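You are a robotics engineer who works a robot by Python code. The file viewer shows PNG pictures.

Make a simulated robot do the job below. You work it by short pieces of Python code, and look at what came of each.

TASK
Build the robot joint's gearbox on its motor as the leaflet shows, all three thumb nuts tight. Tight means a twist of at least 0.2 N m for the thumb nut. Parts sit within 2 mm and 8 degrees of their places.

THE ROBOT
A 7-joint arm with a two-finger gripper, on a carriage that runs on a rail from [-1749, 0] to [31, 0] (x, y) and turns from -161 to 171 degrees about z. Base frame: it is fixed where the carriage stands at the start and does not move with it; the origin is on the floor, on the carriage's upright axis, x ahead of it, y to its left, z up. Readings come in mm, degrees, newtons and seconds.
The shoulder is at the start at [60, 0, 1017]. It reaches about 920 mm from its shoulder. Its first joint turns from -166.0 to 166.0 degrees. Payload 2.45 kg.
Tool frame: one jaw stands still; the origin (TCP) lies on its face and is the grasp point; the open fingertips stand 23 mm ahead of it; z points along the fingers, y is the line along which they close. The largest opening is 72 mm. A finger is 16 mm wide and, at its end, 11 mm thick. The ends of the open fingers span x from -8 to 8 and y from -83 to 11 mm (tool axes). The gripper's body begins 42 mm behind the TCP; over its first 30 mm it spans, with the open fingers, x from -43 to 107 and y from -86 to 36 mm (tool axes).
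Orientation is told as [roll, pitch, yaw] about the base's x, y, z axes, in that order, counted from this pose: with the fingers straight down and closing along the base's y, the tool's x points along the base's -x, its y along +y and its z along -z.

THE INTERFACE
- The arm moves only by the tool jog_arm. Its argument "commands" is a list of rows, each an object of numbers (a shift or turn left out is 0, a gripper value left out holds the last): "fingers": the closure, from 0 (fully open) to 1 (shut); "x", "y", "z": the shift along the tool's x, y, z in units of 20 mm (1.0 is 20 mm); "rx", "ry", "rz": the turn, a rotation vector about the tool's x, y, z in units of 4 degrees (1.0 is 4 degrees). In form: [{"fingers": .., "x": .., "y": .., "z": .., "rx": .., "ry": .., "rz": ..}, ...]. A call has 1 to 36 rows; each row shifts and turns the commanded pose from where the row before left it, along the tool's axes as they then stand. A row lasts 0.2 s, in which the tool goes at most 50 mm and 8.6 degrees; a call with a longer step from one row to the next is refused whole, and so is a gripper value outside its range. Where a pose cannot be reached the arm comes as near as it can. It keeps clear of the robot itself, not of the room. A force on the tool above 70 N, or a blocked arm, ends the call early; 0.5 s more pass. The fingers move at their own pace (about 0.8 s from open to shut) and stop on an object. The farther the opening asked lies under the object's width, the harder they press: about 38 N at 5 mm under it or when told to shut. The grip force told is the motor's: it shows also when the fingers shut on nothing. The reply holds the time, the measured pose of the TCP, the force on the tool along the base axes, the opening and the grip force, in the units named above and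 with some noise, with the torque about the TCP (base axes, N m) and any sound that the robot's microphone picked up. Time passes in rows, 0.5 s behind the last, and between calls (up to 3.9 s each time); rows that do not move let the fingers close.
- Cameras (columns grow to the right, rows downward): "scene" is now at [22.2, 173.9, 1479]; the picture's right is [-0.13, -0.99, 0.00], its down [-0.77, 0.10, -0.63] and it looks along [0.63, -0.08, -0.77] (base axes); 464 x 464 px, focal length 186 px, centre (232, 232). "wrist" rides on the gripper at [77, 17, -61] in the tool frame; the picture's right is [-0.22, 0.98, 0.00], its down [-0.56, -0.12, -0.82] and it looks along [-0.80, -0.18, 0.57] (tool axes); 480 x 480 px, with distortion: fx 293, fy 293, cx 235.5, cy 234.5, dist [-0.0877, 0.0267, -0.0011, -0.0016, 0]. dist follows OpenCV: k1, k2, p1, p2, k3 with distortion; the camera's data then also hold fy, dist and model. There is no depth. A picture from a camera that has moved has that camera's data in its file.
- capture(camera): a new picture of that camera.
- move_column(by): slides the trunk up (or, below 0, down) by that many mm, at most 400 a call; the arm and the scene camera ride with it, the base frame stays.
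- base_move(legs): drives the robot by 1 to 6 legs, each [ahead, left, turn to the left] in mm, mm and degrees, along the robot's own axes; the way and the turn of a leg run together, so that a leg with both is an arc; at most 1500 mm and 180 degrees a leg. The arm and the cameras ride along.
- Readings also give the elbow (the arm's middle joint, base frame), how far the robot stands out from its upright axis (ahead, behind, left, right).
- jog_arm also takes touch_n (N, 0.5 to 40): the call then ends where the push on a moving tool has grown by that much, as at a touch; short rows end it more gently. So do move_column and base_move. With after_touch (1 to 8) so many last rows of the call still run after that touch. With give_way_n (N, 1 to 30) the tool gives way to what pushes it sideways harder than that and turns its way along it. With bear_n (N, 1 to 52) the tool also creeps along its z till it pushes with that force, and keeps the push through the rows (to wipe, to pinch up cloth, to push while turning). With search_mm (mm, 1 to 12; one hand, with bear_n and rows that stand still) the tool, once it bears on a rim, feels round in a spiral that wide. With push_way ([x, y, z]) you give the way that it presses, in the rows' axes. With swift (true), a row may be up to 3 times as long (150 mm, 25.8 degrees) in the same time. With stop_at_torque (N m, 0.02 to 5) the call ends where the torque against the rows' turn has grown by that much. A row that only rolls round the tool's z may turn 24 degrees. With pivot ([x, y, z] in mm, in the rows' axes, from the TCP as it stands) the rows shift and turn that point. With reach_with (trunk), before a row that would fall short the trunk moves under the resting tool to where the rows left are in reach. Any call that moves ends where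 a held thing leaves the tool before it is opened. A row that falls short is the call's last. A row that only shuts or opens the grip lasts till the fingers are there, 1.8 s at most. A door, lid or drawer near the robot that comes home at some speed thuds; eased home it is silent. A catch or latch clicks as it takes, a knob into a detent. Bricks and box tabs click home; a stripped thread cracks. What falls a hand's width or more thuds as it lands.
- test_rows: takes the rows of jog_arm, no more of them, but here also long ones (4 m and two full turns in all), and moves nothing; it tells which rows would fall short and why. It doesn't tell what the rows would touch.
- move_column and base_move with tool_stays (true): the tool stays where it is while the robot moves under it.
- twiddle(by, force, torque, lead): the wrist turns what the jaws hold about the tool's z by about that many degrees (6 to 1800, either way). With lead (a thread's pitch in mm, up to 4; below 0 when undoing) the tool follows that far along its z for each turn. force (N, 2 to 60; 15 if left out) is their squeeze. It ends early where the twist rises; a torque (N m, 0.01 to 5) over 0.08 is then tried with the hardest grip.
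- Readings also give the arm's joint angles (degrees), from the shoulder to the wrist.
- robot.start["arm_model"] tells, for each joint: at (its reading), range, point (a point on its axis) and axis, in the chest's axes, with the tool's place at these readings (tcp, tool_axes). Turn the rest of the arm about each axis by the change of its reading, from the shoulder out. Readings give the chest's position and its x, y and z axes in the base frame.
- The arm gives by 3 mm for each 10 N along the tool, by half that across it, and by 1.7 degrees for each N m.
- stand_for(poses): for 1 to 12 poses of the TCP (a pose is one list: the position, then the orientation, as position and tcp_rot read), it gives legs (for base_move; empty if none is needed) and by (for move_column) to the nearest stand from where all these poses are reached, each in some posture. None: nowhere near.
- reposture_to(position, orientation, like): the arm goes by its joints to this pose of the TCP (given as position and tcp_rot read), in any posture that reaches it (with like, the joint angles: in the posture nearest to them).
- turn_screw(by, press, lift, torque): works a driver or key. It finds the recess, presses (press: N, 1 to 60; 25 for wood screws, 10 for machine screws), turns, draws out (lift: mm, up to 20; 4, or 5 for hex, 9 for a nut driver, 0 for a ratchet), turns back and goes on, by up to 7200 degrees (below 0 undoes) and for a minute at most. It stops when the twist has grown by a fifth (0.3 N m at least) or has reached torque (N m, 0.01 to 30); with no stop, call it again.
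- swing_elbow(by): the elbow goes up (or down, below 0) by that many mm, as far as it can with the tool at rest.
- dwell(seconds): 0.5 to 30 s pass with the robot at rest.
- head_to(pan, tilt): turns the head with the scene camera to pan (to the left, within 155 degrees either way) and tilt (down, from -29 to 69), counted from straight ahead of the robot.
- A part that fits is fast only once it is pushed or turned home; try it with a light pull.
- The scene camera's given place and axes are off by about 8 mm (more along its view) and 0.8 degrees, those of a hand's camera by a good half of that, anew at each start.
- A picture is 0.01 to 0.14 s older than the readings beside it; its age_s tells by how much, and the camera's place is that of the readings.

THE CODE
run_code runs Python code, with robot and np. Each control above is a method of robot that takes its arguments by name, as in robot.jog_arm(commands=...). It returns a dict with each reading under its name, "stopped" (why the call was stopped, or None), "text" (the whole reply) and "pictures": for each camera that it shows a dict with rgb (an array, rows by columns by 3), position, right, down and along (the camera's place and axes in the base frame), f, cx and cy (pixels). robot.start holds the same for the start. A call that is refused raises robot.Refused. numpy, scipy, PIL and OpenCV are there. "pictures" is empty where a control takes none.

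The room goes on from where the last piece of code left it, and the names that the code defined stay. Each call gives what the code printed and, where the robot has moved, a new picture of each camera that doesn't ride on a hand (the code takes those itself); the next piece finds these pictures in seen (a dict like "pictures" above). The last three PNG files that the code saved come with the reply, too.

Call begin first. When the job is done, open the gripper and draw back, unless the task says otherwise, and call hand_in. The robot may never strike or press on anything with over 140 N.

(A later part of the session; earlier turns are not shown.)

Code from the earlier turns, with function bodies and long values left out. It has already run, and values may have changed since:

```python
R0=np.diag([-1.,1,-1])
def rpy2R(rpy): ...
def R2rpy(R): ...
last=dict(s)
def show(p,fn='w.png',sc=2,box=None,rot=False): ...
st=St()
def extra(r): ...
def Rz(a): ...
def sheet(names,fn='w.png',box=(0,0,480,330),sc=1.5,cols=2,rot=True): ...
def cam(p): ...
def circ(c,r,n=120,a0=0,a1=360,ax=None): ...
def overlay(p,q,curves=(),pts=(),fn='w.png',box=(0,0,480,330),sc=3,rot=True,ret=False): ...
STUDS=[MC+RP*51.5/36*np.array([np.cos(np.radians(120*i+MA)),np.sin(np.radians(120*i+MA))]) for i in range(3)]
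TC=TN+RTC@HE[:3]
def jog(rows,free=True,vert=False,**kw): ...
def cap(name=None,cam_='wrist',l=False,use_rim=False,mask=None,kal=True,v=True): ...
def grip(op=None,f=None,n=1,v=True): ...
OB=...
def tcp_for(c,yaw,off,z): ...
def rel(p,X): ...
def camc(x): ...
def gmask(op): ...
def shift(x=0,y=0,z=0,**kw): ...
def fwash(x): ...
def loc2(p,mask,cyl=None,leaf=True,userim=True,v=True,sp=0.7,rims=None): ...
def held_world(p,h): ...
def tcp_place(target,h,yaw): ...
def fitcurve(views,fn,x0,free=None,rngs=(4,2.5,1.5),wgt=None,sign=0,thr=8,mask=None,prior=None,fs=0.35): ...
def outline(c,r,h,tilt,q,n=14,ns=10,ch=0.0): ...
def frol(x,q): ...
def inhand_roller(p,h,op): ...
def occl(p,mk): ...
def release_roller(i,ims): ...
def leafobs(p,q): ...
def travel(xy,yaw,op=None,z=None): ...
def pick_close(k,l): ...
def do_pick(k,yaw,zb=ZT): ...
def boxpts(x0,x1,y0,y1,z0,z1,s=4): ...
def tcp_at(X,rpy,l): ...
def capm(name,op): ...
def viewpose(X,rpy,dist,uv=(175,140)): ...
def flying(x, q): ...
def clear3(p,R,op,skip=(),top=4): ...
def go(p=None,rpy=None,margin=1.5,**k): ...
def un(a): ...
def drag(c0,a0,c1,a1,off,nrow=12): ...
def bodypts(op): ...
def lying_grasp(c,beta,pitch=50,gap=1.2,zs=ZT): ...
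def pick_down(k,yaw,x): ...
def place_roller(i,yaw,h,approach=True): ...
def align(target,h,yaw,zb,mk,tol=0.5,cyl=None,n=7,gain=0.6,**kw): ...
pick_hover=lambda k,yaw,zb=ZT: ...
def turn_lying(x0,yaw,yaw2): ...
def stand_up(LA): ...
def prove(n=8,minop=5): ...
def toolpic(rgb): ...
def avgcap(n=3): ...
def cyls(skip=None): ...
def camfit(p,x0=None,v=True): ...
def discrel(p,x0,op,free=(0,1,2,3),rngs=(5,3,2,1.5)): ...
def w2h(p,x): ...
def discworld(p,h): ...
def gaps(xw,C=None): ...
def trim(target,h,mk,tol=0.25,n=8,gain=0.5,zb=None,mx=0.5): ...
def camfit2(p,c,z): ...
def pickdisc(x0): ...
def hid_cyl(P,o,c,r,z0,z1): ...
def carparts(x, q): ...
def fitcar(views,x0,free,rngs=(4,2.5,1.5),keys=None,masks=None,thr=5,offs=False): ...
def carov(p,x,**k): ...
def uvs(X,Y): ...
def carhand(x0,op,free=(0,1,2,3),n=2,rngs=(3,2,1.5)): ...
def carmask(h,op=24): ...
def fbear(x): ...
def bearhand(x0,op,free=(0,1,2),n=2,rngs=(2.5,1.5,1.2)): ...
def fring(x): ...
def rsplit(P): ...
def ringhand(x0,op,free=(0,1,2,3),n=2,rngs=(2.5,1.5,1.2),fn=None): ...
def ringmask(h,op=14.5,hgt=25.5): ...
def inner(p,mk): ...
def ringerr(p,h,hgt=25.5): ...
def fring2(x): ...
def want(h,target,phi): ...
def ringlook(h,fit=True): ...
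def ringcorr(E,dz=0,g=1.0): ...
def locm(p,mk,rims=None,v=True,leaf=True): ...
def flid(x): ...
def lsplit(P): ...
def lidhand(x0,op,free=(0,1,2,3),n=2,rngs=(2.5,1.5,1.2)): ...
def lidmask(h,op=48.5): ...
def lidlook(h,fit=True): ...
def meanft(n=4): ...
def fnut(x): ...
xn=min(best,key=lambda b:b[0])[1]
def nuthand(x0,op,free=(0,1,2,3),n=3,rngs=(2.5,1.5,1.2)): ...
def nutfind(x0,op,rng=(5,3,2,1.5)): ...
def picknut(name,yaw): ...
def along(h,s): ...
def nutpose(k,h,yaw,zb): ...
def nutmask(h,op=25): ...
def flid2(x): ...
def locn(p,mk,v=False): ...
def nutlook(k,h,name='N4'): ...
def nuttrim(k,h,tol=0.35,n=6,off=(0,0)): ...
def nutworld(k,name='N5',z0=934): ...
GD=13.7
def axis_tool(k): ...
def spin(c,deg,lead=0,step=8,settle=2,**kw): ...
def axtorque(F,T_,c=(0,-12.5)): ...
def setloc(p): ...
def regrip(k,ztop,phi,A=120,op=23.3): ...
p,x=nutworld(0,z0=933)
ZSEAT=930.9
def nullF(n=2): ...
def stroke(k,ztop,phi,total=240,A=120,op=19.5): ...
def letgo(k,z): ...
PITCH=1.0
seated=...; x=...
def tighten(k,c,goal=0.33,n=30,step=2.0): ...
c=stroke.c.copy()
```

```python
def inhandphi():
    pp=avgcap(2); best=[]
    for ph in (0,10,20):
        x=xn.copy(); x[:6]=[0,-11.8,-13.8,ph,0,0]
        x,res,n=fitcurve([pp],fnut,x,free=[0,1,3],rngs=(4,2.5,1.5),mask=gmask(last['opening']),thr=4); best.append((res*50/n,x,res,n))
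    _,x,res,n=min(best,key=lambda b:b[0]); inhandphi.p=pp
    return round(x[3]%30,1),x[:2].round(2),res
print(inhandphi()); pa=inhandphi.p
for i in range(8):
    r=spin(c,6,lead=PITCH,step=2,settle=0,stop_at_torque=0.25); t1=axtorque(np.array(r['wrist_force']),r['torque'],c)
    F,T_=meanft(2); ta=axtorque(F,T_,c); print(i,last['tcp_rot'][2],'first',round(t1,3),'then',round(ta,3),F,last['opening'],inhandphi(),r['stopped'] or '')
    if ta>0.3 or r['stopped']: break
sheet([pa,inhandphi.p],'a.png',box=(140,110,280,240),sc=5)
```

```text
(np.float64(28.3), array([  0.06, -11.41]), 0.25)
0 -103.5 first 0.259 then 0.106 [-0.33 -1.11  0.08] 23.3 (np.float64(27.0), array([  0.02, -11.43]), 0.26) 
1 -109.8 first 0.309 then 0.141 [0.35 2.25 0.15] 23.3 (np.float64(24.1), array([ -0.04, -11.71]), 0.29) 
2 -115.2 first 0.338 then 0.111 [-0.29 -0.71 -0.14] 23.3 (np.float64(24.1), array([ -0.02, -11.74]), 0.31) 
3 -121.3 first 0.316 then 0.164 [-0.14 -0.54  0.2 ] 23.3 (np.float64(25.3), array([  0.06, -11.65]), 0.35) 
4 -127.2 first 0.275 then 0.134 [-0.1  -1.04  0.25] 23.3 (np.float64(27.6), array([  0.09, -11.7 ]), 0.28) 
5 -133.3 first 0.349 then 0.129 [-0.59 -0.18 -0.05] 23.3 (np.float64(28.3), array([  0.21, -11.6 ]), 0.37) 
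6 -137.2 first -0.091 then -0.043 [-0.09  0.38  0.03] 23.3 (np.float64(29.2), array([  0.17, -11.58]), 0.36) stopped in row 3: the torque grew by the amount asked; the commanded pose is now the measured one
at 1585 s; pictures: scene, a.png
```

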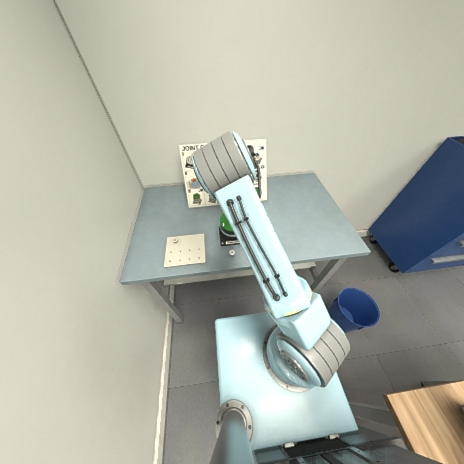

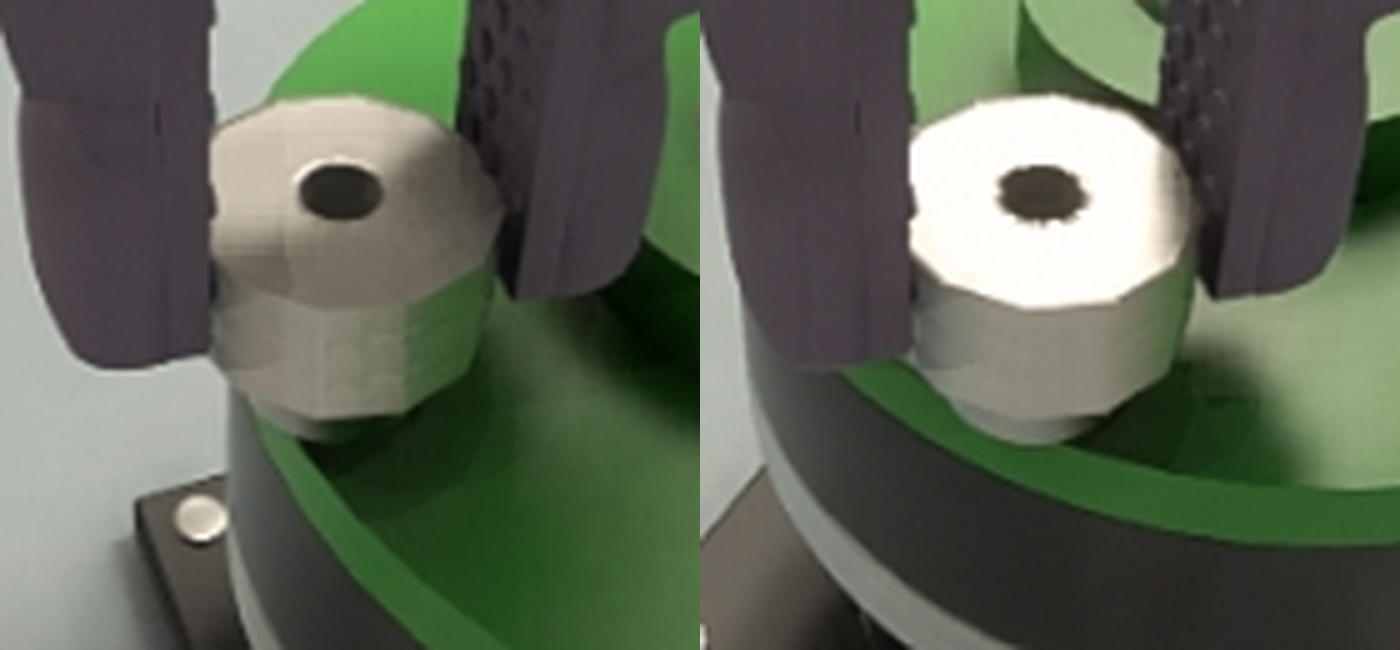

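```python
x=letgo(0,930.7)
go([None,None,985],step=8,v=False,margin=0.3); st.skip=()
OB['nut0']=(STUDS[0][0],STUDS[0][1],13.2,931.2); NUTS=[0]
N1=np.array(OB['n1'][:2],float)
for yaw in (30,60,90,120):
    T=tcp_for(N1,yaw,15,836); print(yaw,clear3(T,[0,0,yaw],36,skip=('n1','table'),top=2))
go([630,60,985],[0,0,-20],v=False)
T=tcp_for(N1,75,15.5,856)
travel(T[:2],75,op=36,z=985)
go([None,None,880],step=20,v=False)
hN1=picknut('n1',75)
P=fnut(hN1)[0]; overlay(nuthand.p,cam(nuthand.p),[P[:60],P[60:]],fn='a.png',sc=7,box=(140,130,260,240))
```

```text
nut 0 top 930.56 phi 19.1 off [-0.03  0.07] 0.38 0.51 79 tcp [608.03  93.55 944.41] [   0.06    0.12 -137.17] rel [  0.41 -15.54 -13.83]
30 [(26.0, 'leaflet', 'body'), (37.0, 'leaflet', 'mov')]
60 [(17.0, 'leaflet', 'body'), (29.1, 'leaflet', 'mov')]
90 [(27.3, 'leaflet', 'body'), (28.5, 'leaflet', 'mov')]
120 [(16.2, 'leaflet', 'body'), (29.1, 'leaflet', 'mov')]
[ -0.43 -15.96 -32.73   8.8 ] 0.1 80
[  0.27 -14.5  -24.66  -0.66] 0.09 75
[ -0.1  -14.38 -14.03  -0.96] 0.11 75
grip 1.000 p [684.7, 7.3, 837.8] rot [0.1, 0.1, 83.9] F [0.19, 0.14, -0.06] T [-0.04, -0.05, -0.02] op 23.1 ff 38.2 
[ -1.25 -10.91 -12.39  -3.87] 0.15 49
at 1603 s; pictures: scene, a.png
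```

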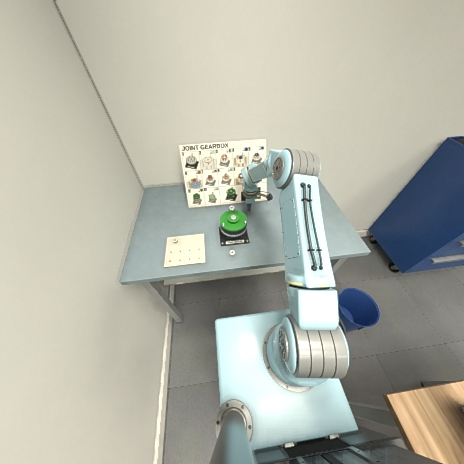

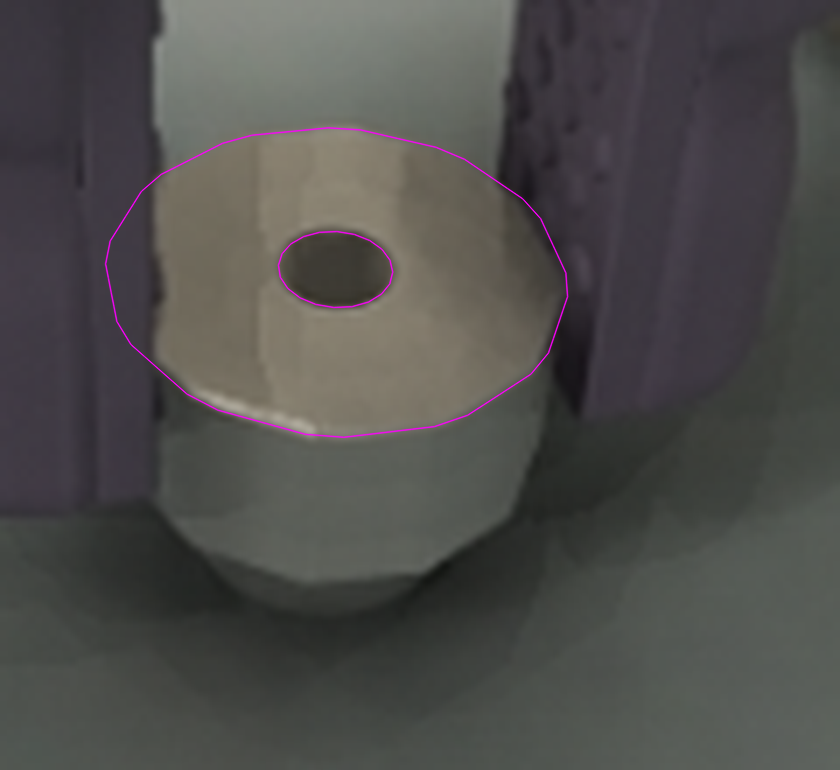

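```python
def nutinhand(h):
    op=last['opening']; h1,res,n=nuthand(h,op,free=(0,1,3),rngs=(3,2,1.5)); assert res<0.35 and n>35,(res,n)
    c=R0@TC; s=(c[1]+op/2-0.1)/(c[1]-h1[1]); h2=along(h1,s); print(' in hand',h2[:4],res,n,op); return h2
def carrynut(name,k,h,yaw):
    go(st.p+[0,0,32],step=5,v=False); prove(4,20)
    h=nutinhand(h); del OB[name]; st.skip=()
    T=nutpose(k,h,yaw,946)
    go([None,None,T[2]],step=10,v=False)
    go(T,[0,0,yaw],step=10,astep=4,v=False)
    h2=nutinhand(h); assert np.linalg.norm(h2[:3]-h[:3])<1.2
    h=(h+h2)/2
    p,e=nutlook(k,h)
    go(st.p-[e[0]*0.8,e[1]*0.8,e[2]-926],step=3,v=False)
    p,e=nuttrim(k,h,tol=0.4,n=5)
    return h,p,e
hN1,p,e=carrynut('n1',1,along(hN1,1.0195),-15)
overlay(p,cam(p),[circ([s[0],s[1],924],2.2,24)[0] for s in STUDS],pts=p['edges'],fn='a.png',sc=2.5)
```

```text
hold proved 23.1 38.1
 in hand [  0.29 -11.45 -13.8   -7.1 ] 0.24 51 23.1
 in hand [  0.24 -11.45 -13.68  -8.08] 0.22 50 23.1
  nut foot [ -1.36  -0.99 945.29] sd [0.06 0.03 0.04] [  0.    -0.13 -15.09] [1.2, 0.7, -0.2]
  nut foot [  0.39  -0.08 925.2 ] sd [0.05 0.03 0.04] [ -0.01  -0.16 -14.9 ] [0.6, -0.6, -1.0]
at 1619 s; pictures: scene, a.png
```

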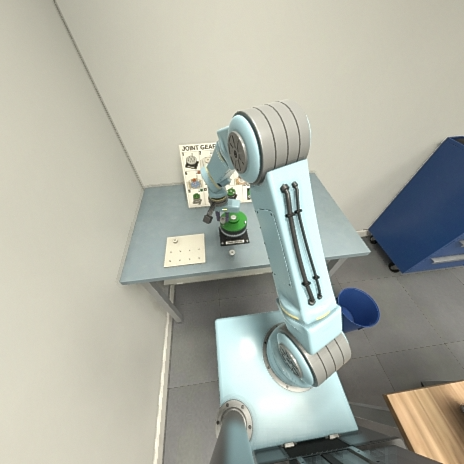

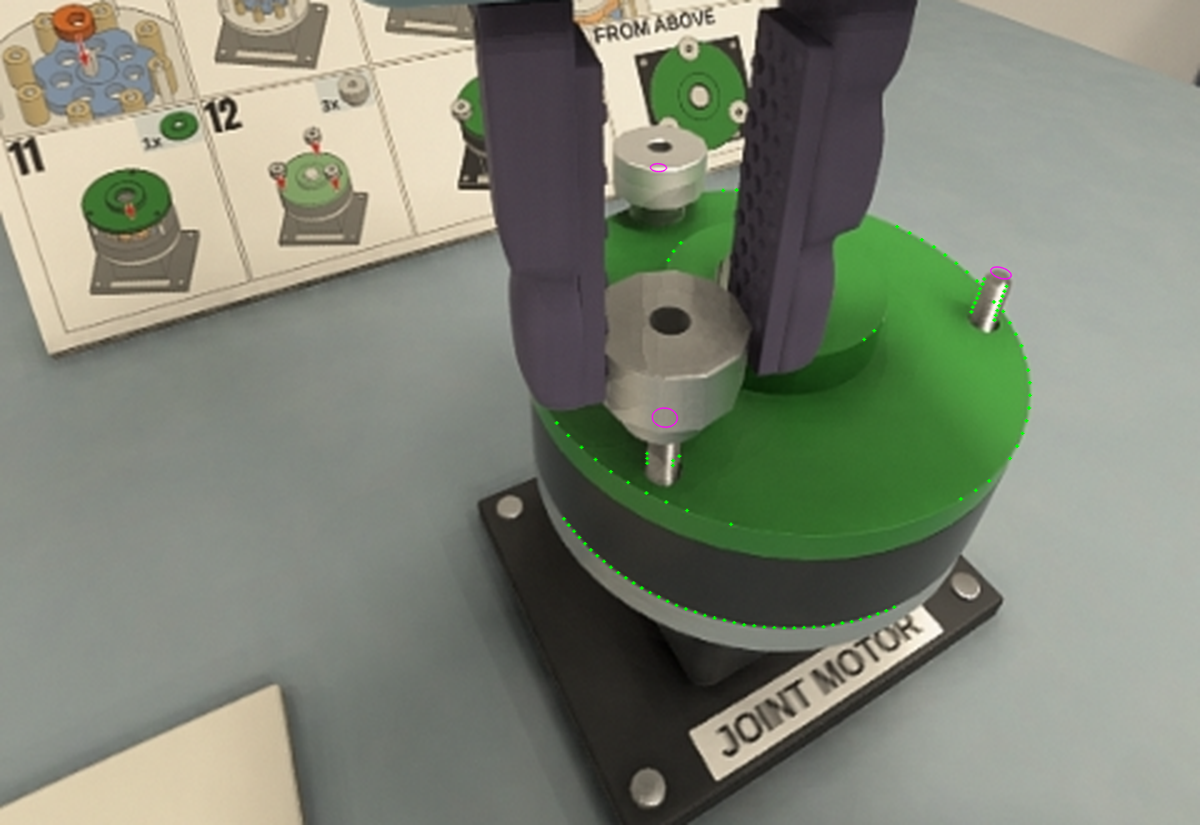

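```python
def startnut(k,h):
    st.skip=('stud%d'%k,)
    r=go(st.p+[0,0,-13],step=0.6,touch_n=3,vert=True,free=False,margin=0.3)
    p,e=nutlook(k,h)
    assert e[2]<914.5,'not down'
    for i in range(4):
        F,T_=meanft(1)
        if F[2]>2.0: break
        jog([{'z':0.6/20},{},{}],free=False)
    nullF(); p,e=nutlook(k,h); setloc(p)
    y0=R2rpy(st.R)[2]; tot=y0+120; done=0
    while done<tot-1:
        d=min(60,tot-done); r=spin(h[:2]*[-1,1],d,lead=PITCH,step=6,stop_at_torque=0.15); F=np.array(r.get('mean force',r['wrist_force'])); done+=d
        print('  ',round(R2rpy(st.R)[2],1),'F',F,'ax',round(axtorque(F,r['torque']),3),r['opening'],r['stopped'] or '')
        if r['stopped']: break
    OB['nut%d'%k]=(STUDS[k][0],STUDS[k][1],13.2,935); st.skip=('stud%d'%k,'nut%d'%k)
    return letgo(k,934.6)
x=startnut(1,hN1)
```

```text
p [522.6, 161.0, 958.9] rot [0.0, -0.1, -15.0] F [-0.1, 0.1, 0.5] T [0.0, 0.01, -0.01] op 23.1 ff 38.3 stopped in row 9: the force on the tool changed by as much as was asked; the commanded pose now lies on the row's line, as far along as the tool got
  nut foot [ -0.18   0.03 922.84] sd [0.06 0.03 0.03] [ -0.07  -0.11 -14.97] [-0.1, 0.1, 0.5]
Traceback (most recent call last):
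  File "code203", line 18, in <module>
    x=startnut(1,hN1)
  File "code203", line 5, in startnut
    assert e[2]<914.5,'not down'
           ^^^^^^^^^^
AssertionError: not down
at 1621 s; pictures: scene
```

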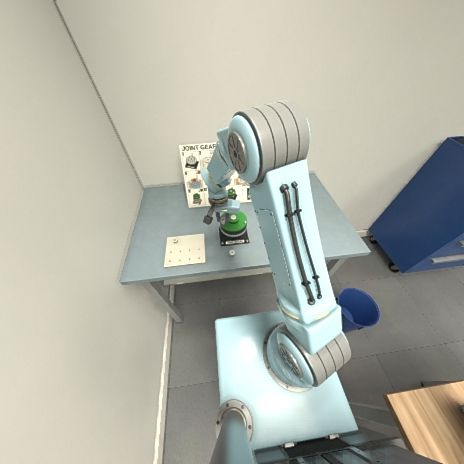

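```python
for i in range(3):
    jog([{'z':0.7/20},{},{}],free=False)
    F,T_=meanft(2); print(F,T_)
    p,e=nutlook(1,hN1)
    if F[2]>5 or e[2]<921.5: break
h2=nutinhand(hN1)
```

```text
[-2.63  0.42  0.01] [ 0.    0.1  -0.02]
  nut foot [ -0.09   0.01 922.57] sd [0.06 0.03 0.04] [ -0.04   0.02 -15.  ] [-1.5, 0.7, -0.1]
[-0.55 -0.04  0.  ] [ 0.01  0.01 -0.04]
  nut foot [ -0.11  -0.02 921.5 ] sd [0.06 0.03 0.04] [  0.02  -0.15 -14.94] [-1.0, -0.5, -0.2]
[-2.6   0.29 -0.1 ] [ 0.03  0.08 -0.04]
  nut foot [ -0.04   0.56 920.74] sd [0.07 0.03 0.04] [ -0.07   0.04 -15.09] [-2.8, 0.6, 0.2]
 in hand [  0.21 -11.45 -13.69  -5.79] 0.25 50 23.1
at 1626 s; pictures: scene
```

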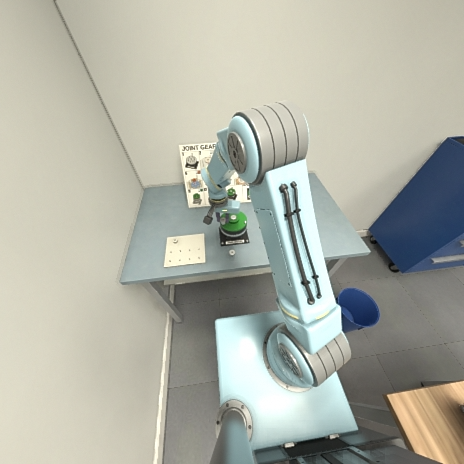

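```python
def startnut(k,h):
    st.skip=('stud%d'%k,)
    for it in range(5):
        p,e=nutlook(k,h)
        if e[2]<914.2: break
        nullF(1)
        r=go(st.p+[0,0,912.5-e[2]],step=0.6,touch_n=4,vert=True,free=False,margin=0.3)
    assert e[2]<914.5,'not down'
    for i in range(4):
        F,T_=meanft(1)
        if F[2]>2.0: break
        jog([{'z':0.6/20},{},{}],free=False)
    nullF(); p,e=nutlook(k,h); setloc(p)
    y0=R2rpy(st.R)[2]; tot=y0+120; done=0
    while done<tot-1:
        d=min(60,tot-done); r=spin(h[:2]*[-1,1],d,lead=PITCH,step=6,stop_at_torque=0.15); F=np.array(r.get('mean force',r['wrist_force'])); done+=d
        print('  ',round(R2rpy(st.R)[2],1),'F',F,'ax',round(axtorque(F,r['torque']),3),r['opening'],r['stopped'] or '')
        if r['stopped']: break
    OB['nut%d'%k]=(STUDS[k][0],STUDS[k][1],13.2,935); st.skip=('stud%d'%k,'nut%d'%k)
    return letgo(k,934.6)
x=startnut(1,hN1)
```

```text
nut foot [ -0.05   0.56 920.75] sd [0.07 0.03 0.04] [ -0.07   0.04 -15.09] [-2.8, 0.6, 0.2]
 p [522.6, 159.5, 949.0] rot [0.0, -0.1, -15.0] F [0.3, 0.3, 0.7] T [-0.06, 0.05, -0.03] op 23.1 ff 37.2 stopped in row 14: the force on the tool changed by as much as was asked; the commanded pose now lies on the row's line, as far along as the tool got
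  nut foot [ -0.39   0.05 913.9 ] sd [0.06 0.03 0.04] [ -0.02  -0.14 -14.93] [0.3, 0.3, 0.7]
  nut foot [ -0.44  -0.   913.91] sd [0.06 0.03 0.04] [ -0.15  -0.15 -14.87] [0.1, -0.3, 3.1]
   -74.9 F [1.21 2.14 2.05] ax -0.018 23.1 
   -120.0 F [-1.    2.05  0.2 ] ax -0.004 23.1 
 nut 1 top 934.54 phi 7.8 off [-0.05  0.05] 0.35 0.53 79 tcp [533.44 141.24 948.74] [   0.29    0.09 -119.91] rel [ -0.08 -15.47 -14.12]
at 1640 s; pictures: scene
```

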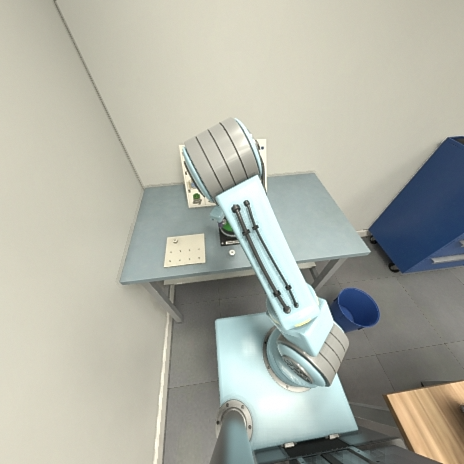

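```python
for it in range(3):
    seated,z=stroke(1,x[2],x[3],op=18)
    if seated: break
    x=letgo(1,z)
print(seated)
```

```text
nut 1 top 934.37 phi 22.7 off [0.05 0.  ] 0.14 0.12 79 tcp [506.22 140.57 947.92] [  0.19   0.04 120.53] rel [  0.2  -16.32 -13.5 ]
grip 0.749 p [509.0, 145.2, 946.4] rot [-0.2, -0.4, 113.0] F [2.76, 1.33, -0.15] T [0.0, 0.01, -0.01] op 23.5 ff 36.6 
 axis in tool [ -0.58 -11.8   13.84]
   52.9 z 934.2 F [4.66 1.49 0.1 ] ax 0.004 23.5 36.5 
   -7.1 z 934.03 F [ 5.17  0.09 -0.02] ax 0.029 23.5 36.0 
   -67.1 z 933.87 F [ 4.81 -0.28  0.08] ax 0.012 22.7 35.9 
   -127.1 z 933.7 F [ 1.65 -2.1   0.27] ax 0.001 23.0 36.1 
 nut 1 top 933.98 phi 7.6 off [ 0.04 -0.18] 0.32 0.39 71 tcp [531.97 140.94 948.42] [   0.02    0.12 -127.33] rel [  0.8  -14.3  -14.44]
 nut 1 top 933.68 phi 1.1 off [-0.05  0.01] 0.11 0.14 80 tcp [505.73 140.19 947.08] [ -0.08   0.2  118.66] rel [  0.87 -16.85 -13.42]
grip 0.749 p [509.2, 144.8, 947.1] rot [-0.2, -0.4, 119.9] F [1.09, 1.34, 0.01] T [0.04, 0.01, 0.0] op 24.8 ff 37.2 
 axis in tool [ -0.03 -12.55  13.7 ]
   59.7 z 933.51 F [1.73 1.02 0.09] ax -0.002 24.8 37.4 
   -0.3 z 933.34 F [2.74 0.68 0.06] ax 0.046 24.8 37.1 
   -60.3 z 933.18 F [ 2.44 -0.75  0.01] ax -0.013 24.8 37.4 
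   -120.3 z 933.01 F [ 1.49 -0.72  0.04] ax -0.018 24.8 37.5 
 nut 1 top 933.14 phi 28.1 off [-0.01 -0.02] 0.51 0.31 79 tcp [534.11 140.5  947.54] [  -0.27    0.11 -120.11] rel [ -0.32 -16.28 -14.48]
 nut 1 top 933.02 phi 30.0 off [-0.02 -0.01] 0.09 0.1 79 tcp [507.24 137.8  947.48] [ -0.    -0.05 129.94] rel [  0.29 -17.08 -14.46]
grip 0.749 p [509.9, 144.5, 946.8] rot [0.0, 0.0, 120.7] F [1.2, 0.88, 0.17] T [-0.01, 0.05, 0.05] op 23.7 ff 37.4 
 axis in tool [ -0.3  -12.09  13.49]
   60.9 z 932.86 F [ 4.35 -0.17  0.45] ax 0.058 23.1 34.8 
   0.9 z 932.69 F [-0.86 -2.27 -0.14] ax 0.001 23.1 34.6 
   -59.1 z 932.52 F [-1.88  0.59  0.72] ax -0.012 23.1 34.7 
   -119.1 z 932.36 F [ 1.3   2.69 -0.35] ax -0.034 23.1 34.2 
 nut 1 top 932.4 phi 15.4 off [ 0.04 -0.06] 0.33 0.51 80 tcp [533.25 140.65 946.24] [  -0.29   -0.02 -119.34] rel [ -0.86 -15.45 -13.91]
False
at 1706 s; pictures: scene
```

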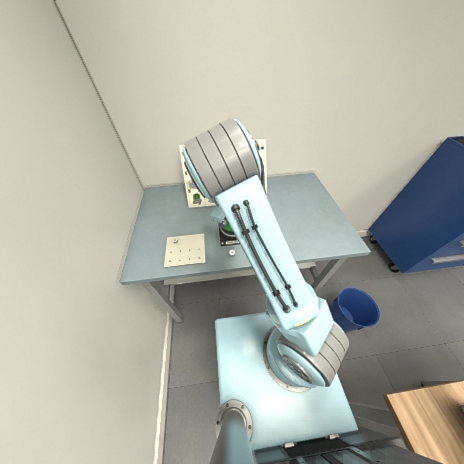

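```python
for it in range(4):
    seated,z=stroke(1,x[2],x[3],op=18)
    if seated: break
    x=letgo(1,z)
print(seated)
```

```text
nut 1 top 932.38 phi 24.8 off [0.01 0.  ] 0.11 0.11 76 tcp [505.59 140.39 946.27] [  0.11  -0.27 116.69] rel [  1.09 -16.89 -13.86]
grip 0.749 p [508.3, 145.4, 947.1] rot [-0.1, 0.3, 114.5] F [0.72, 0.09, 0.04] T [0.0, 0.03, 0.03] op 24.1 ff 36.8 
 axis in tool [  0.4  -12.15  13.4 ]
   54.6 z 932.22 F [ 1.88 -2.31  0.54] ax -0.012 23.4 33.7 
   -5.4 z 932.05 F [-0.72 -4.15  0.08] ax 0.032 23.4 34.1 
   -65.4 z 931.88 F [-4.07  0.07 -0.01] ax 0.02 23.4 33.4 
   -125.4 z 931.72 F [-2.85  2.02  0.04] ax -0.011 23.4 33.2 
 nut 1 top 931.89 phi 18.4 off [-0.04 -0.02] 0.37 0.5 77 tcp [532.51 138.98 945.96] [   0.18   -0.04 -125.62] rel [ -0.95 -15.94 -14.02]
 nut 1 top 931.67 phi 0.6 off [-0.08 -0.01] 0.11 0.13 78 tcp [507.86 138.41 945.18] [  0.14   0.36 130.8 ] rel [  0.08 -16.24 -13.47]
grip 0.749 p [508.8, 143.9, 946.1] rot [-0.1, 0.0, 120.7] F [0.39, 0.6, -0.07] T [0.0, -0.01, 0.0] op 25.0 ff 38.0 
 axis in tool [ -0.05 -12.49  13.65]
   60.7 z 931.5 F [ 2.13  3.11 -0.37] ax 0.003 25.0 36.5 
   30.7 z 931.42 F [ 4.16  3.74 -0.13] ax 0.011 25.0 37.1 
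   0.7 z 931.34 F [4.86 2.99 0.66] ax -0.022 25.0 37.1 
   -29.3 z 931.25 F [4.6  2.26 0.03] ax -0.037 25.0 37.3 
   -59.3 z 931.17 F [ 7.32  1.65 -0.27] ax 0.031 25.0 36.4 
   -89.3 z 931.09 F [ 5.57 -1.17  0.13] ax 0.034 25.0 37.0 
   -119.3 z 931.0 F [ 4.67 -0.98  0.29] ax -0.012 25.0 36.8 
 nut 1 top 931.35 phi 16.9 off [ 0.01 -0.08] 0.4 0.51 73 tcp [532.23 141.5  945.89] [  -0.03    0.05 -119.51] rel [ -0.56 -14.21 -14.55]
 nut 1 top 930.99 phi 2.7 off [-0.1  -0.02] 0.16 0.09 80 tcp [507.13 138.83 945.14] [ -0.17  -0.01 126.82] rel [  0.34 -16.47 -14.2 ]
grip 0.749 p [509.5, 142.0, 944.8] rot [-0.1, -0.2, 123.3] F [2.09, 0.95, 0.03] T [0.03, -0.08, 0.0] op 23.3 ff 34.8 
 axis in tool [ -0.72 -11.76  13.73]
   93.2 z 930.9 F [-0.09  1.8   0.11] ax -0.011 23.3 34.5 
   63.2 z 930.82 F [ 0.75  1.35 -0.02] ax 0.002 23.3 34.3 
   33.2 z 930.74 F [1.77 2.34 0.04] ax 0.017 23.3 34.5 
   3.2 z 930.65 F [1.85 3.17 0.49] ax 0.044 23.3 34.3 
   -26.8 z 930.57 F [1.64 2.46 0.24] ax 0.144 23.3 34.5 
True
at 1787 s; pictures: scene
```

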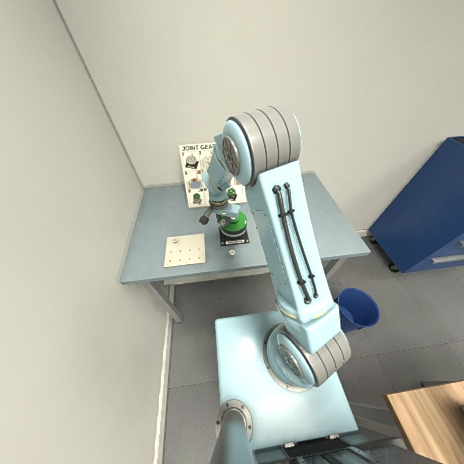

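```python
def tighten(c,goal=0.36,n=22,d=6):
    grip(0,n=1,v=False); nullF(); log=[]
    for i in range(n):
        if R2rpy(st.R)[2]<-140: break
        r=spin(c,d,lead=PITCH,step=2,settle=0,stop_at_torque=0.55); t1=axtorque(np.array(r['wrist_force']),r['torque'],c); log.append(t1)
        F,T_=meanft(1); print(' ',i,last['tcp_rot'][2],'moving',round(t1,3),'rest',round(axtorque(F,T_,c),3),F,last['opening'],r['stopped'] or '', extra(r))
        if r['stopped'] or (len(log)>2 and np.mean(log[-3:])>goal) or t1>goal+0.15: return True,log
    return False,log
ok,log=tighten(stroke.c)
print(ok,inhandphi())
```

```text
0 -32.6 moving 0.208 rest 0.092 [1.91 2.07 0.52] 23.3  
  1 -38.6 moving 0.217 rest 0.126 [-1.24  2.03  0.06] 23.3  
  2 -44.3 moving 0.166 rest 0.118 [ 0.14 -0.08 -0.02] 23.3  
  3 -50.3 moving 0.254 rest 0.144 [ 0.67 -1.28 -0.06] 23.3  
  4 -56.3 moving 0.272 rest 0.128 [ 1.5   1.94 -0.06] 23.3  
  5 -62.3 moving 0.278 rest 0.126 [1.27 2.37 0.  ] 23.3  
  6 -68.5 moving 0.322 rest 0.155 [ 1.18  0.06 -0.06] 23.3  
  7 -74.5 moving 0.266 rest 0.137 [0.3  0.72 0.46] 23.3  
  8 -80.4 moving 0.341 rest 0.164 [0.9  2.33 0.55] 23.3  
  9 -86.4 moving 0.325 rest 0.163 [0.5  0.32 0.1 ] 23.3  
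  10 -92.3 moving 0.404 rest 0.22 [0.75 1.7  0.08] 23.3  
  11 -98.3 moving 0.406 rest 0.201 [ 3.59  2.3  -0.17] 23.3  
True (np.float64(21.2), array([  0.64, -11.68]), 0.21)
at 1806 s; pictures: scene
```

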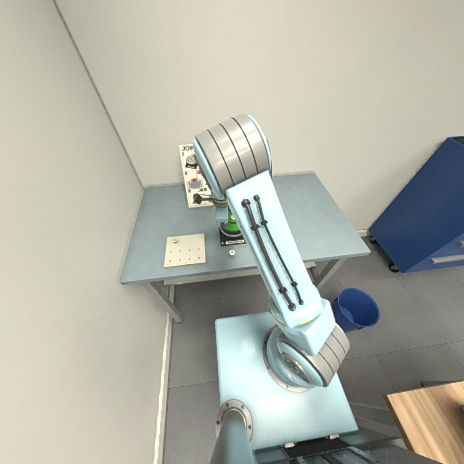

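```python
ok,log=tighten(stroke.c,goal=0.5,n=2)
x=letgo(1,930.4)
go([None,None,985],step=8,v=False,margin=0.3); st.skip=()
OB['nut1']=(STUDS[1][0],STUDS[1][1],13.2,931.2); NUTS=[0,1]
N3=np.array(OB['n3'][:2],float)
for yaw in range(-90,120,15):
    T=tcp_for(N3,yaw,15,836); print(yaw,clear3(T,[0,0,yaw],36,skip=('n3','table'),top=1),end='; ')
```

```text
0 -104.2 moving 0.416 rest 0.236 [-0.2  -0.33  0.23] 23.3  
  1 -110.4 moving 0.3 rest 0.181 [ 0.09 -1.73 -0.32] 23.3  
 nut 1 top 930.83 phi 27.4 off [ 0.02 -0.04] 0.41 0.41 80 tcp [534.48 143.64 944.17] [  -0.13    0.13 -110.68] rel [  0.08 -15.28 -13.38]
-90 [(-4.8, 'lidM', 'body')]; -75 [(-13.3, 'lidM', 'body')]; -60 [(-18.7, 'lidM', 'body')]; -45 [(-12.7, 'lidM', 'body')]; -30 [(-1.0, 'lidM', 'body')]; -15 [(4.5, 'motor', 'body')]; 0 [(3.0, 'motor', 'body')]; 15 [(-5.4, 'lidM', 'body')]; 30 [(-20.4, 'lidM', 'body')]; 45 [(-31.6, 'lidM', 'body')]; 60 [(-28.9, 'lidM', 'body')]; 75 [(-23.3, 'lidM', 'body')]; 90 [(-24.8, 'lidM', 'body')]; 105 [(-31.6, 'lidM', 'body')];
at 1815 s; pictures: scene
```

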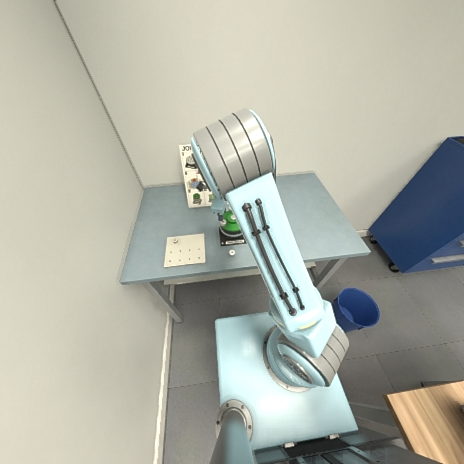

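```python
for pit in (0,-6,6,10):
    for yaw in (-25,-18,-10,-3,5):
        R_=rpy2R([0,pit,yaw]); T=np.r_[N3,822.7]-R_@np.array([0,-14.8,13.9])
        print(pit,yaw,clear3(T,R_,36,skip=('n3','table'),top=2))
```

```text
0 -25 [(1.6, 'lidM', 'body'), (1.6, 'ringM', 'body')]
0 -18 [(4.0, 'motor', 'body'), (4.1, 'lidM', 'body')]
0 -10 [(4.9, 'motor', 'body'), (5.0, 'lidM', 'body')]
0 -3 [(4.0, 'motor', 'body'), (4.1, 'lidM', 'body')]
0 5 [(1.1, 'lidM', 'body'), (1.1, 'ringM', 'body')]
-6 -25 [(7.7, 'lidM', 'body'), (7.7, 'ringM', 'body')]
-6 -18 [(10.2, 'lidM', 'body'), (10.2, 'ringM', 'body')]
-6 -10 [(11.1, 'lidM', 'body'), (11.1, 'ringM', 'body')]
-6 -3 [(10.1, 'lidM', 'body'), (10.1, 'ringM', 'body')]
-6 5 [(7.2, 'lidM', 'body'), (7.2, 'ringM', 'body')]
6 -25 [(-6.7, 'lidM', 'body'), (-6.2, 'ringM', 'body')]
6 -18 [(-4.6, 'lidM', 'body'), (-3.7, 'ringM', 'body')]
6 -10 [(-3.9, 'lidM', 'body'), (-2.8, 'ringM', 'body')]
6 -3 [(-4.6, 'lidM', 'body'), (-3.7, 'ringM', 'body')]
6 5 [(-7.2, 'lidM', 'body'), (-6.7, 'ringM', 'body')]
10 -25 [(-12.0, 'lidM', 'body'), (-11.0, 'ringM', 'body')]
10 -18 [(-9.5, 'lidM', 'body'), (-8.6, 'ringM', 'body')]
10 -10 [(-8.6, 'lidM', 'body'), (-7.7, 'ringM', 'body')]
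10 -3 [(-9.5, 'lidM', 'body'), (-8.6, 'ringM', 'body')]
10 5 [(-12.5, 'lidM', 'body'), (-11.1, 'ringM', 'body')]
at 1815 s; pictures: none, as the robot has not moved
```

```python
yaw=-10
T=tcp_for(N3,yaw,15.5,985)-Rz(yaw)@[4,0,0]
go([480,140,985],[0,0,-60],v=False)
go(T,[0,0,yaw],fingers=1-36/71.8,v=False)
go([None,None,900],step=15,v=False)
r=go([None,None,856],step=4,touch_n=3,vert=True); assert not r['stopped']
xh=xn.copy(); xh[:4]=[4,-15.5,822.7-856,0]
xh,res,n=nutfind(xh,36); print(xh[:4],res,n); assert res<0.25 and n>55
st.skip=('n3',)
r=go(st.p+Rz(yaw)@[xh[0]-1.2,xh[1]+14.8,xh[2]+24],step=2,touch_n=3,vert=True); assert not r['stopped']
xh[:3]=[1.2,-14.8,-24]; xh,res,n=nuthand(xh,36,rngs=(4,2.5,1.5)); print(xh[:4],res,n); assert res<0.25 and n>55
r=go(st.p+Rz(yaw)@[xh[0]-1.0,xh[1]+14.5,xh[2]+13.9],step=2,touch_n=3,vert=True); assert not r['stopped']
xh[:3]=[1.0,-14.5,-13.9]; xh,res,n=nuthand(xh,36,rngs=(4,2.5,1.5)); print(xh[:4],res,n)
print(clear3(st.p,st.R,36,skip=('n3','table')))
show(nuthand.p,'a.png',sc=2,rot=True)
```

```text
p [440.8, 139.6, 856.5] rot [-0.1, 0.0, -10.1] F [0.47, -0.01, -0.36] T [0.0, 0.01, -0.04] op 36.1 ff 0.1 
[  3.13 -14.82 -33.72  11.04] 0.13 73
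 p [441.4, 138.9, 846.9] rot [-0.2, 0.0, -10.1] F [-0.06, -0.16, -0.05] T [-0.02, -0.01, -0.02] op 36.1 ff 0.1 
[  1.21 -13.92 -23.79  11.1 ] 0.16 71
 p [443.8, 140.4, 836.8] rot [-0.2, 0.0, -10.1] F [-0.4, -0.32, -0.29] T [0.03, 0.03, -0.01] op 36.1 ff 0.0 
[  1.25 -15.58 -14.28  11.12] 0.11 80
[(6.3, 'motor', 'body'), (6.4, 'lidM', 'body'), (6.4, 'ringM', 'body'), (16.6, 'nut1', 'wrist')]
at 1826 s; pictures: scene, a.png
```

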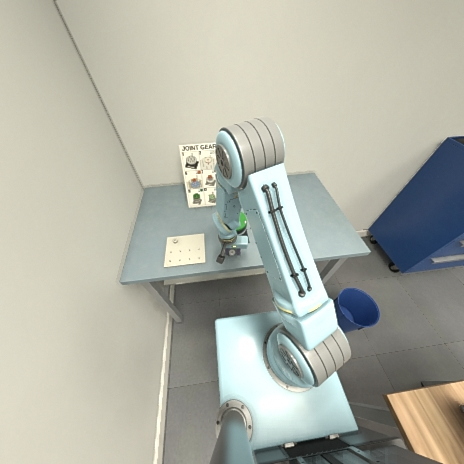

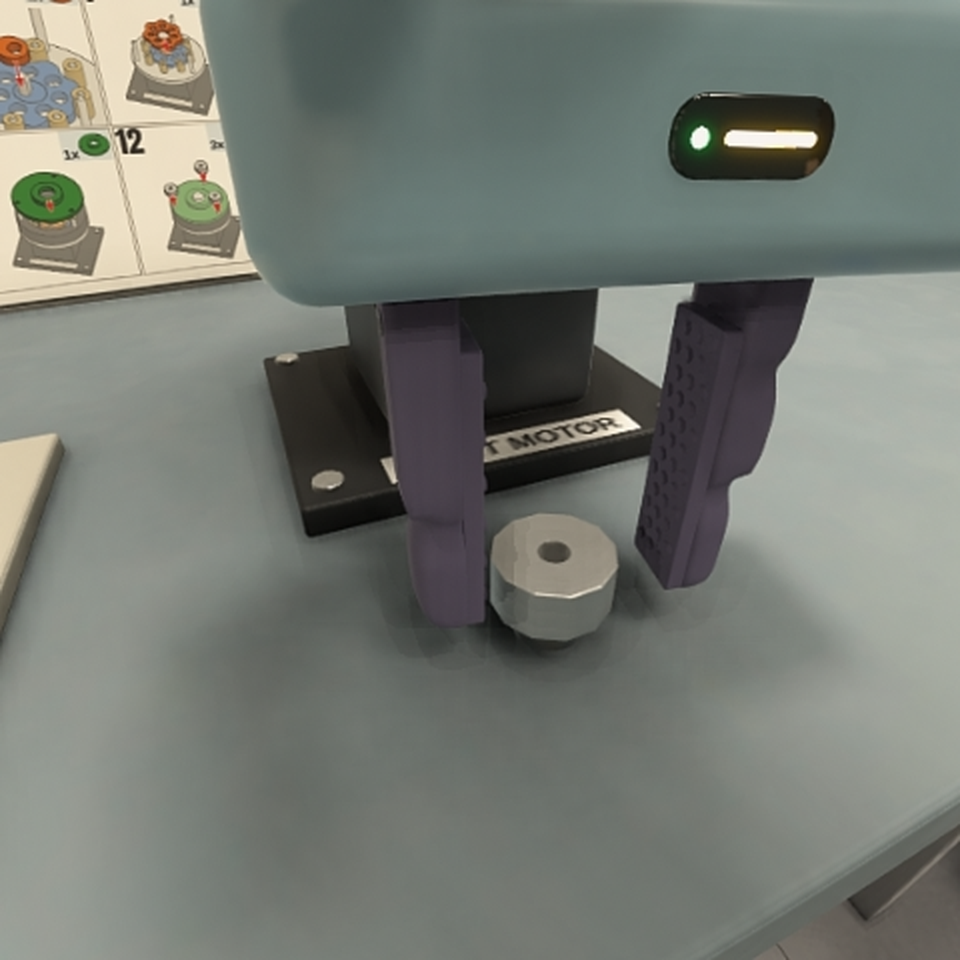

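```python
go(st.p+Rz(yaw)@[0.5,xh[1]+12.6,-0.4],free=False,v=False)
grip(0,n=2)
go(st.p+[-3,0,5],step=2,v=False)
xh[:3]=[0.8,-12,-13.9]; h=nutinhand(xh)
go([438,20,None],step=8,v=False)
go([500,-50,None],step=8,v=False)
hN2,p,e=carrynut('n3',2,h,15)
overlay(p,cam(p),[circ([s[0],s[1],924],2.2,24)[0] for s in STUDS],pts=p['edges'],fn='a.png',sc=2.5)
```

```text
grip 1.000 p [442.0, 137.2, 836.6] rot [-0.1, 0.0, -10.1] F [0.13, 0.07, -0.06] T [0.0, 0.02, -0.05] op 24.8 ff 37.8 
 in hand [  0.81 -12.3  -13.61  10.92] 0.12 55 24.8
Traceback (most recent call last):
  File "code212", line 5, in <module>
    go([438,20,None],step=8,v=False)
    ~~^^^^^^^^^^^^^^^^^^^^^^^^^^^^^^
  File "code68", line 36, in go
    if c[0]<margin: raise RuntimeError(f'path too close {c} at {st.p+(p1-st.p)*i/n}')
                    ^^^^^^^^^^^^^^^^^^^^^^^^^^^^^^^^^^^^^^^^^^^^^^^^^^^^^^^^^^^^^^^^^
RuntimeError: path too close (1.4, 'lidM', 'body') at [439.11  87.6  841.26]
at 1829 s; pictures: scene
```

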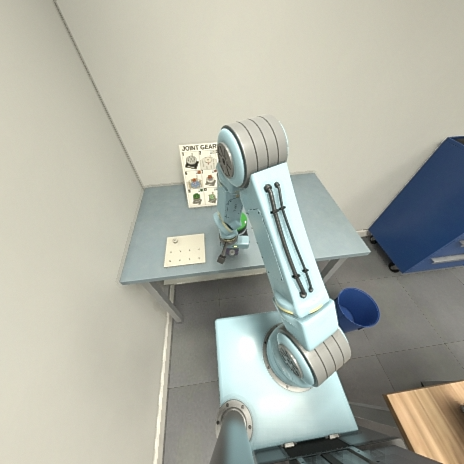

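```python
go([428,125,None],[0,0,-3],step=5,v=False)
go([428,0,None],step=8,v=False)
go([490,-60,None],step=8,v=False)
hN2,p,e=carrynut('n3',2,h,15)
overlay(p,cam(p),[circ([s[0],s[1],924],2.2,24)[0] for s in STUDS],pts=p['edges'],fn='a.png',sc=2.5)
```

```text
hold proved 24.8 38.1
 in hand [  0.74 -12.3  -13.6   11.11] 0.16 55 24.8
 in hand [  0.71 -12.3  -13.63  12.44] 0.25 53 24.8
  nut foot [  0.78  -0.06 946.54] sd [0.06 0.05 0.06] [ 0.09  0.17 14.95] [0.1, -0.5, -0.2]
  nut foot [  0.13  -1.05 926.48] sd [0.05 0.04 0.06] [ 0.06  0.2  14.99] [-0.7, 0.5, 0.0]
  nut foot [  0.38   0.3  925.5 ] sd [0.05 0.05 0.06] [ 0.21  0.06 14.94] [-1.2, -0.2, -0.3]
  nut foot [  0.19  -0.82 925.84] sd [0.05 0.05 0.06] [ 0.19  0.14 14.93] [0.1, -0.3, -0.3]
  nut foot [ -0.51   0.03 925.79] sd [0.05 0.05 0.05] [ 0.15  0.13 15.03] [0.2, -0.2, -0.3]
  nut foot [  0.31   0.09 925.78] sd [0.05 0.05 0.06] [ 0.14  0.14 14.95] [0.1, 0.1, -0.8]
at 1854 s; pictures: scene, a.png
```

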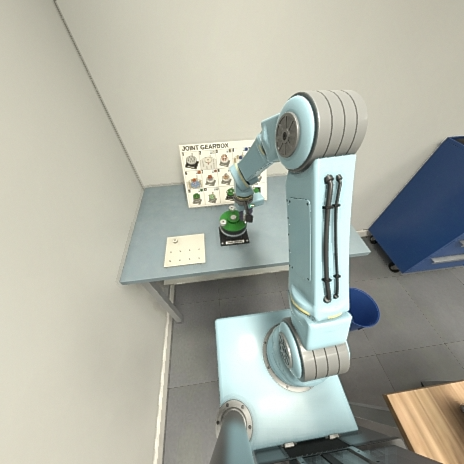

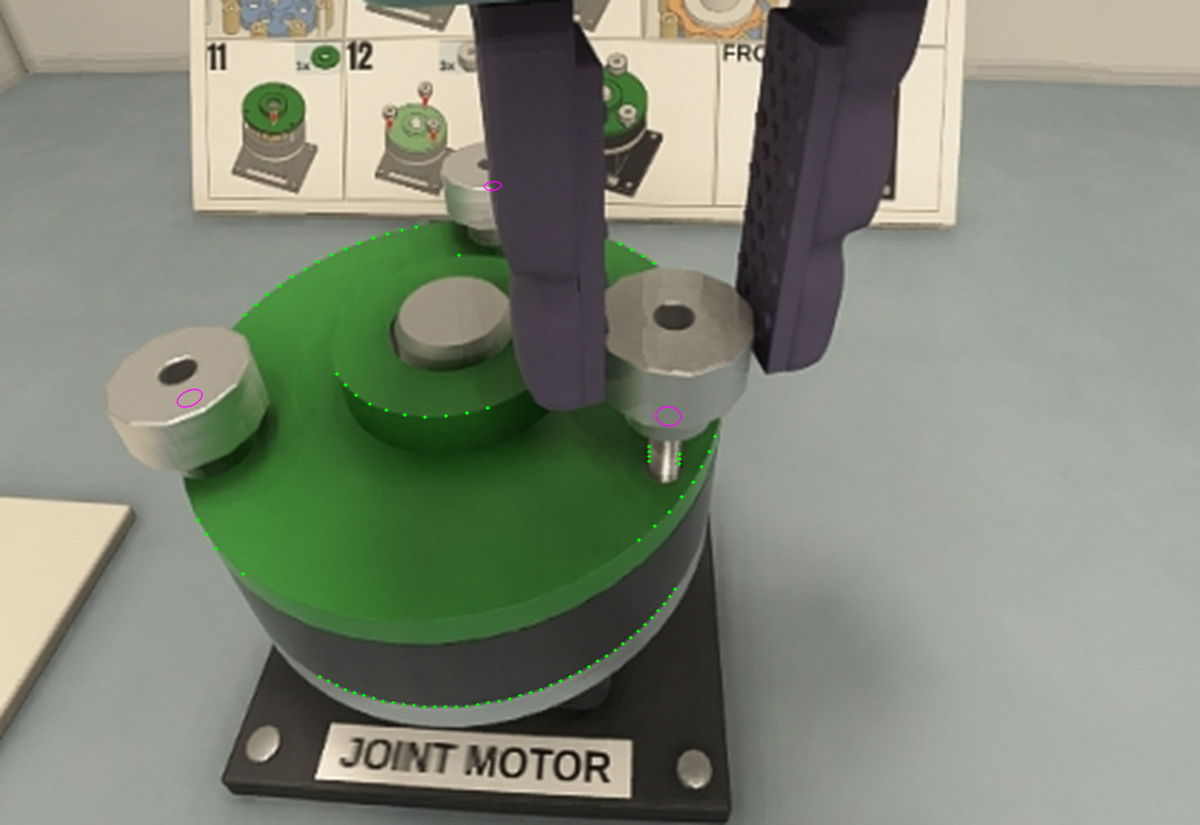

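```python
x=startnut(2,hN2)
for it in range(2):
    seated,z=stroke(2,x[2],x[3],op=18)
    if seated: break
    x=letgo(2,z)
print(seated)
```

```text
nut foot [  0.31   0.09 925.78] sd [0.05 0.05 0.05] [ 0.14  0.14 14.95] [0.1, 0.1, -0.8]
 p [515.8, 72.3, 948.5] rot [0.2, 0.1, 14.9] F [0.0, 1.9, -1.1] T [-0.02, -0.02, -0.02] op 24.5 ff 38.3 stopped in row 21: the force on the tool changed by as much as was asked; the commanded pose now lies on the row's line, as far along as the tool got
  nut foot [  0.12   0.01 913.62] sd [0.05 0.05 0.06] [ 0.23  0.16 15.01] [0.0, 1.9, -1.1]
  nut foot [  0.12   0.02 913.61] sd [0.05 0.05 0.06] [ 0.18  0.15 15.  ] [0.1, -0.6, 1.8]
   -45.0 F [0.57 1.67 2.88] ax 0.04 24.5 
   -105.0 F [1.22 3.16 2.87] ax 0.052 24.5 
   -120.0 F [3.24 2.8  2.92] ax 0.041 24.5 
 nut 2 top 934.43 phi 28.8 off [-0.1  -0.02] 0.47 0.59 80 tcp [533.79  51.77 947.49] [  -0.26   -0.06 -119.8 ] rel [ -0.53 -15.81 -13.13]
 nut 2 top 934.35 phi 9.6 off [0.27 0.09] 0.35 0.09 80 tcp [507.47  49.59 948.43] [  0.08   0.17 128.77] rel [  0.22 -16.59 -14.06]
grip 0.749 p [510.7, 53.9, 948.3] rot [-0.2, -0.1, 126.9] F [2.47, 1.76, 0.23] T [-0.01, 0.1, -0.05] op 23.1 ff 36.3 
 axis in tool [  0.09 -11.27  13.29]
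   67.2 z 934.18 F [1.22 3.43 0.21] ax 0.008 23.1 36.3 
   7.2 z 934.02 F [0.33 1.77 0.04] ax -0.006 23.1 36.7 
   -52.8 z 933.85 F [0.9  2.25 0.26] ax -0.015 23.1 36.3 
   -112.8 z 933.68 F [-0.91  1.22  0.49] ax -0.031 23.1 36.5 
 nut 2 top 933.61 phi 5.1 off [-0.18  0.01] 0.43 0.68 80 tcp [534.32  53.29 947.34] [   0.09    0.07 -113.19] rel [ -0.71 -15.61 -13.71]
 nut 2 top 933.77 phi 7.3 off [0.24 0.05] 0.3 0.18 80 tcp [509.13  49.19 947.19] [  0.15  -0.12 133.99] rel [  0.08 -15.64 -13.38]
grip 0.749 p [510.6, 54.4, 948.4] rot [-0.1, 0.3, 124.3] F [2.25, 1.79, 0.14] T [0.04, -0.03, 0.0] op 24.8 ff 37.1 
 axis in tool [  0.65 -11.9   13.6 ]
   64.3 z 933.61 F [ 0.2  -1.05  0.17] ax -0.04 24.8 36.5 
   4.3 z 933.44 F [-2.08 -0.31 -0.01] ax 0.006 24.8 36.9 
   -55.7 z 933.27 F [-1.06  0.03 -0.04] ax -0.013 24.0 36.4 
   -115.7 z 933.11 F [-5.81 -1.59  0.34] ax 0.028 23.2 32.9 
 nut 2 top 933.22 phi 11.5 off [-0.12  0.05] 0.47 0.68 80 tcp [534.5   52.34 948.12] [  -0.08   -0.02 -115.54] rel [ -0.88 -16.16 -14.92]
False
at 1918 s; pictures: scene
```

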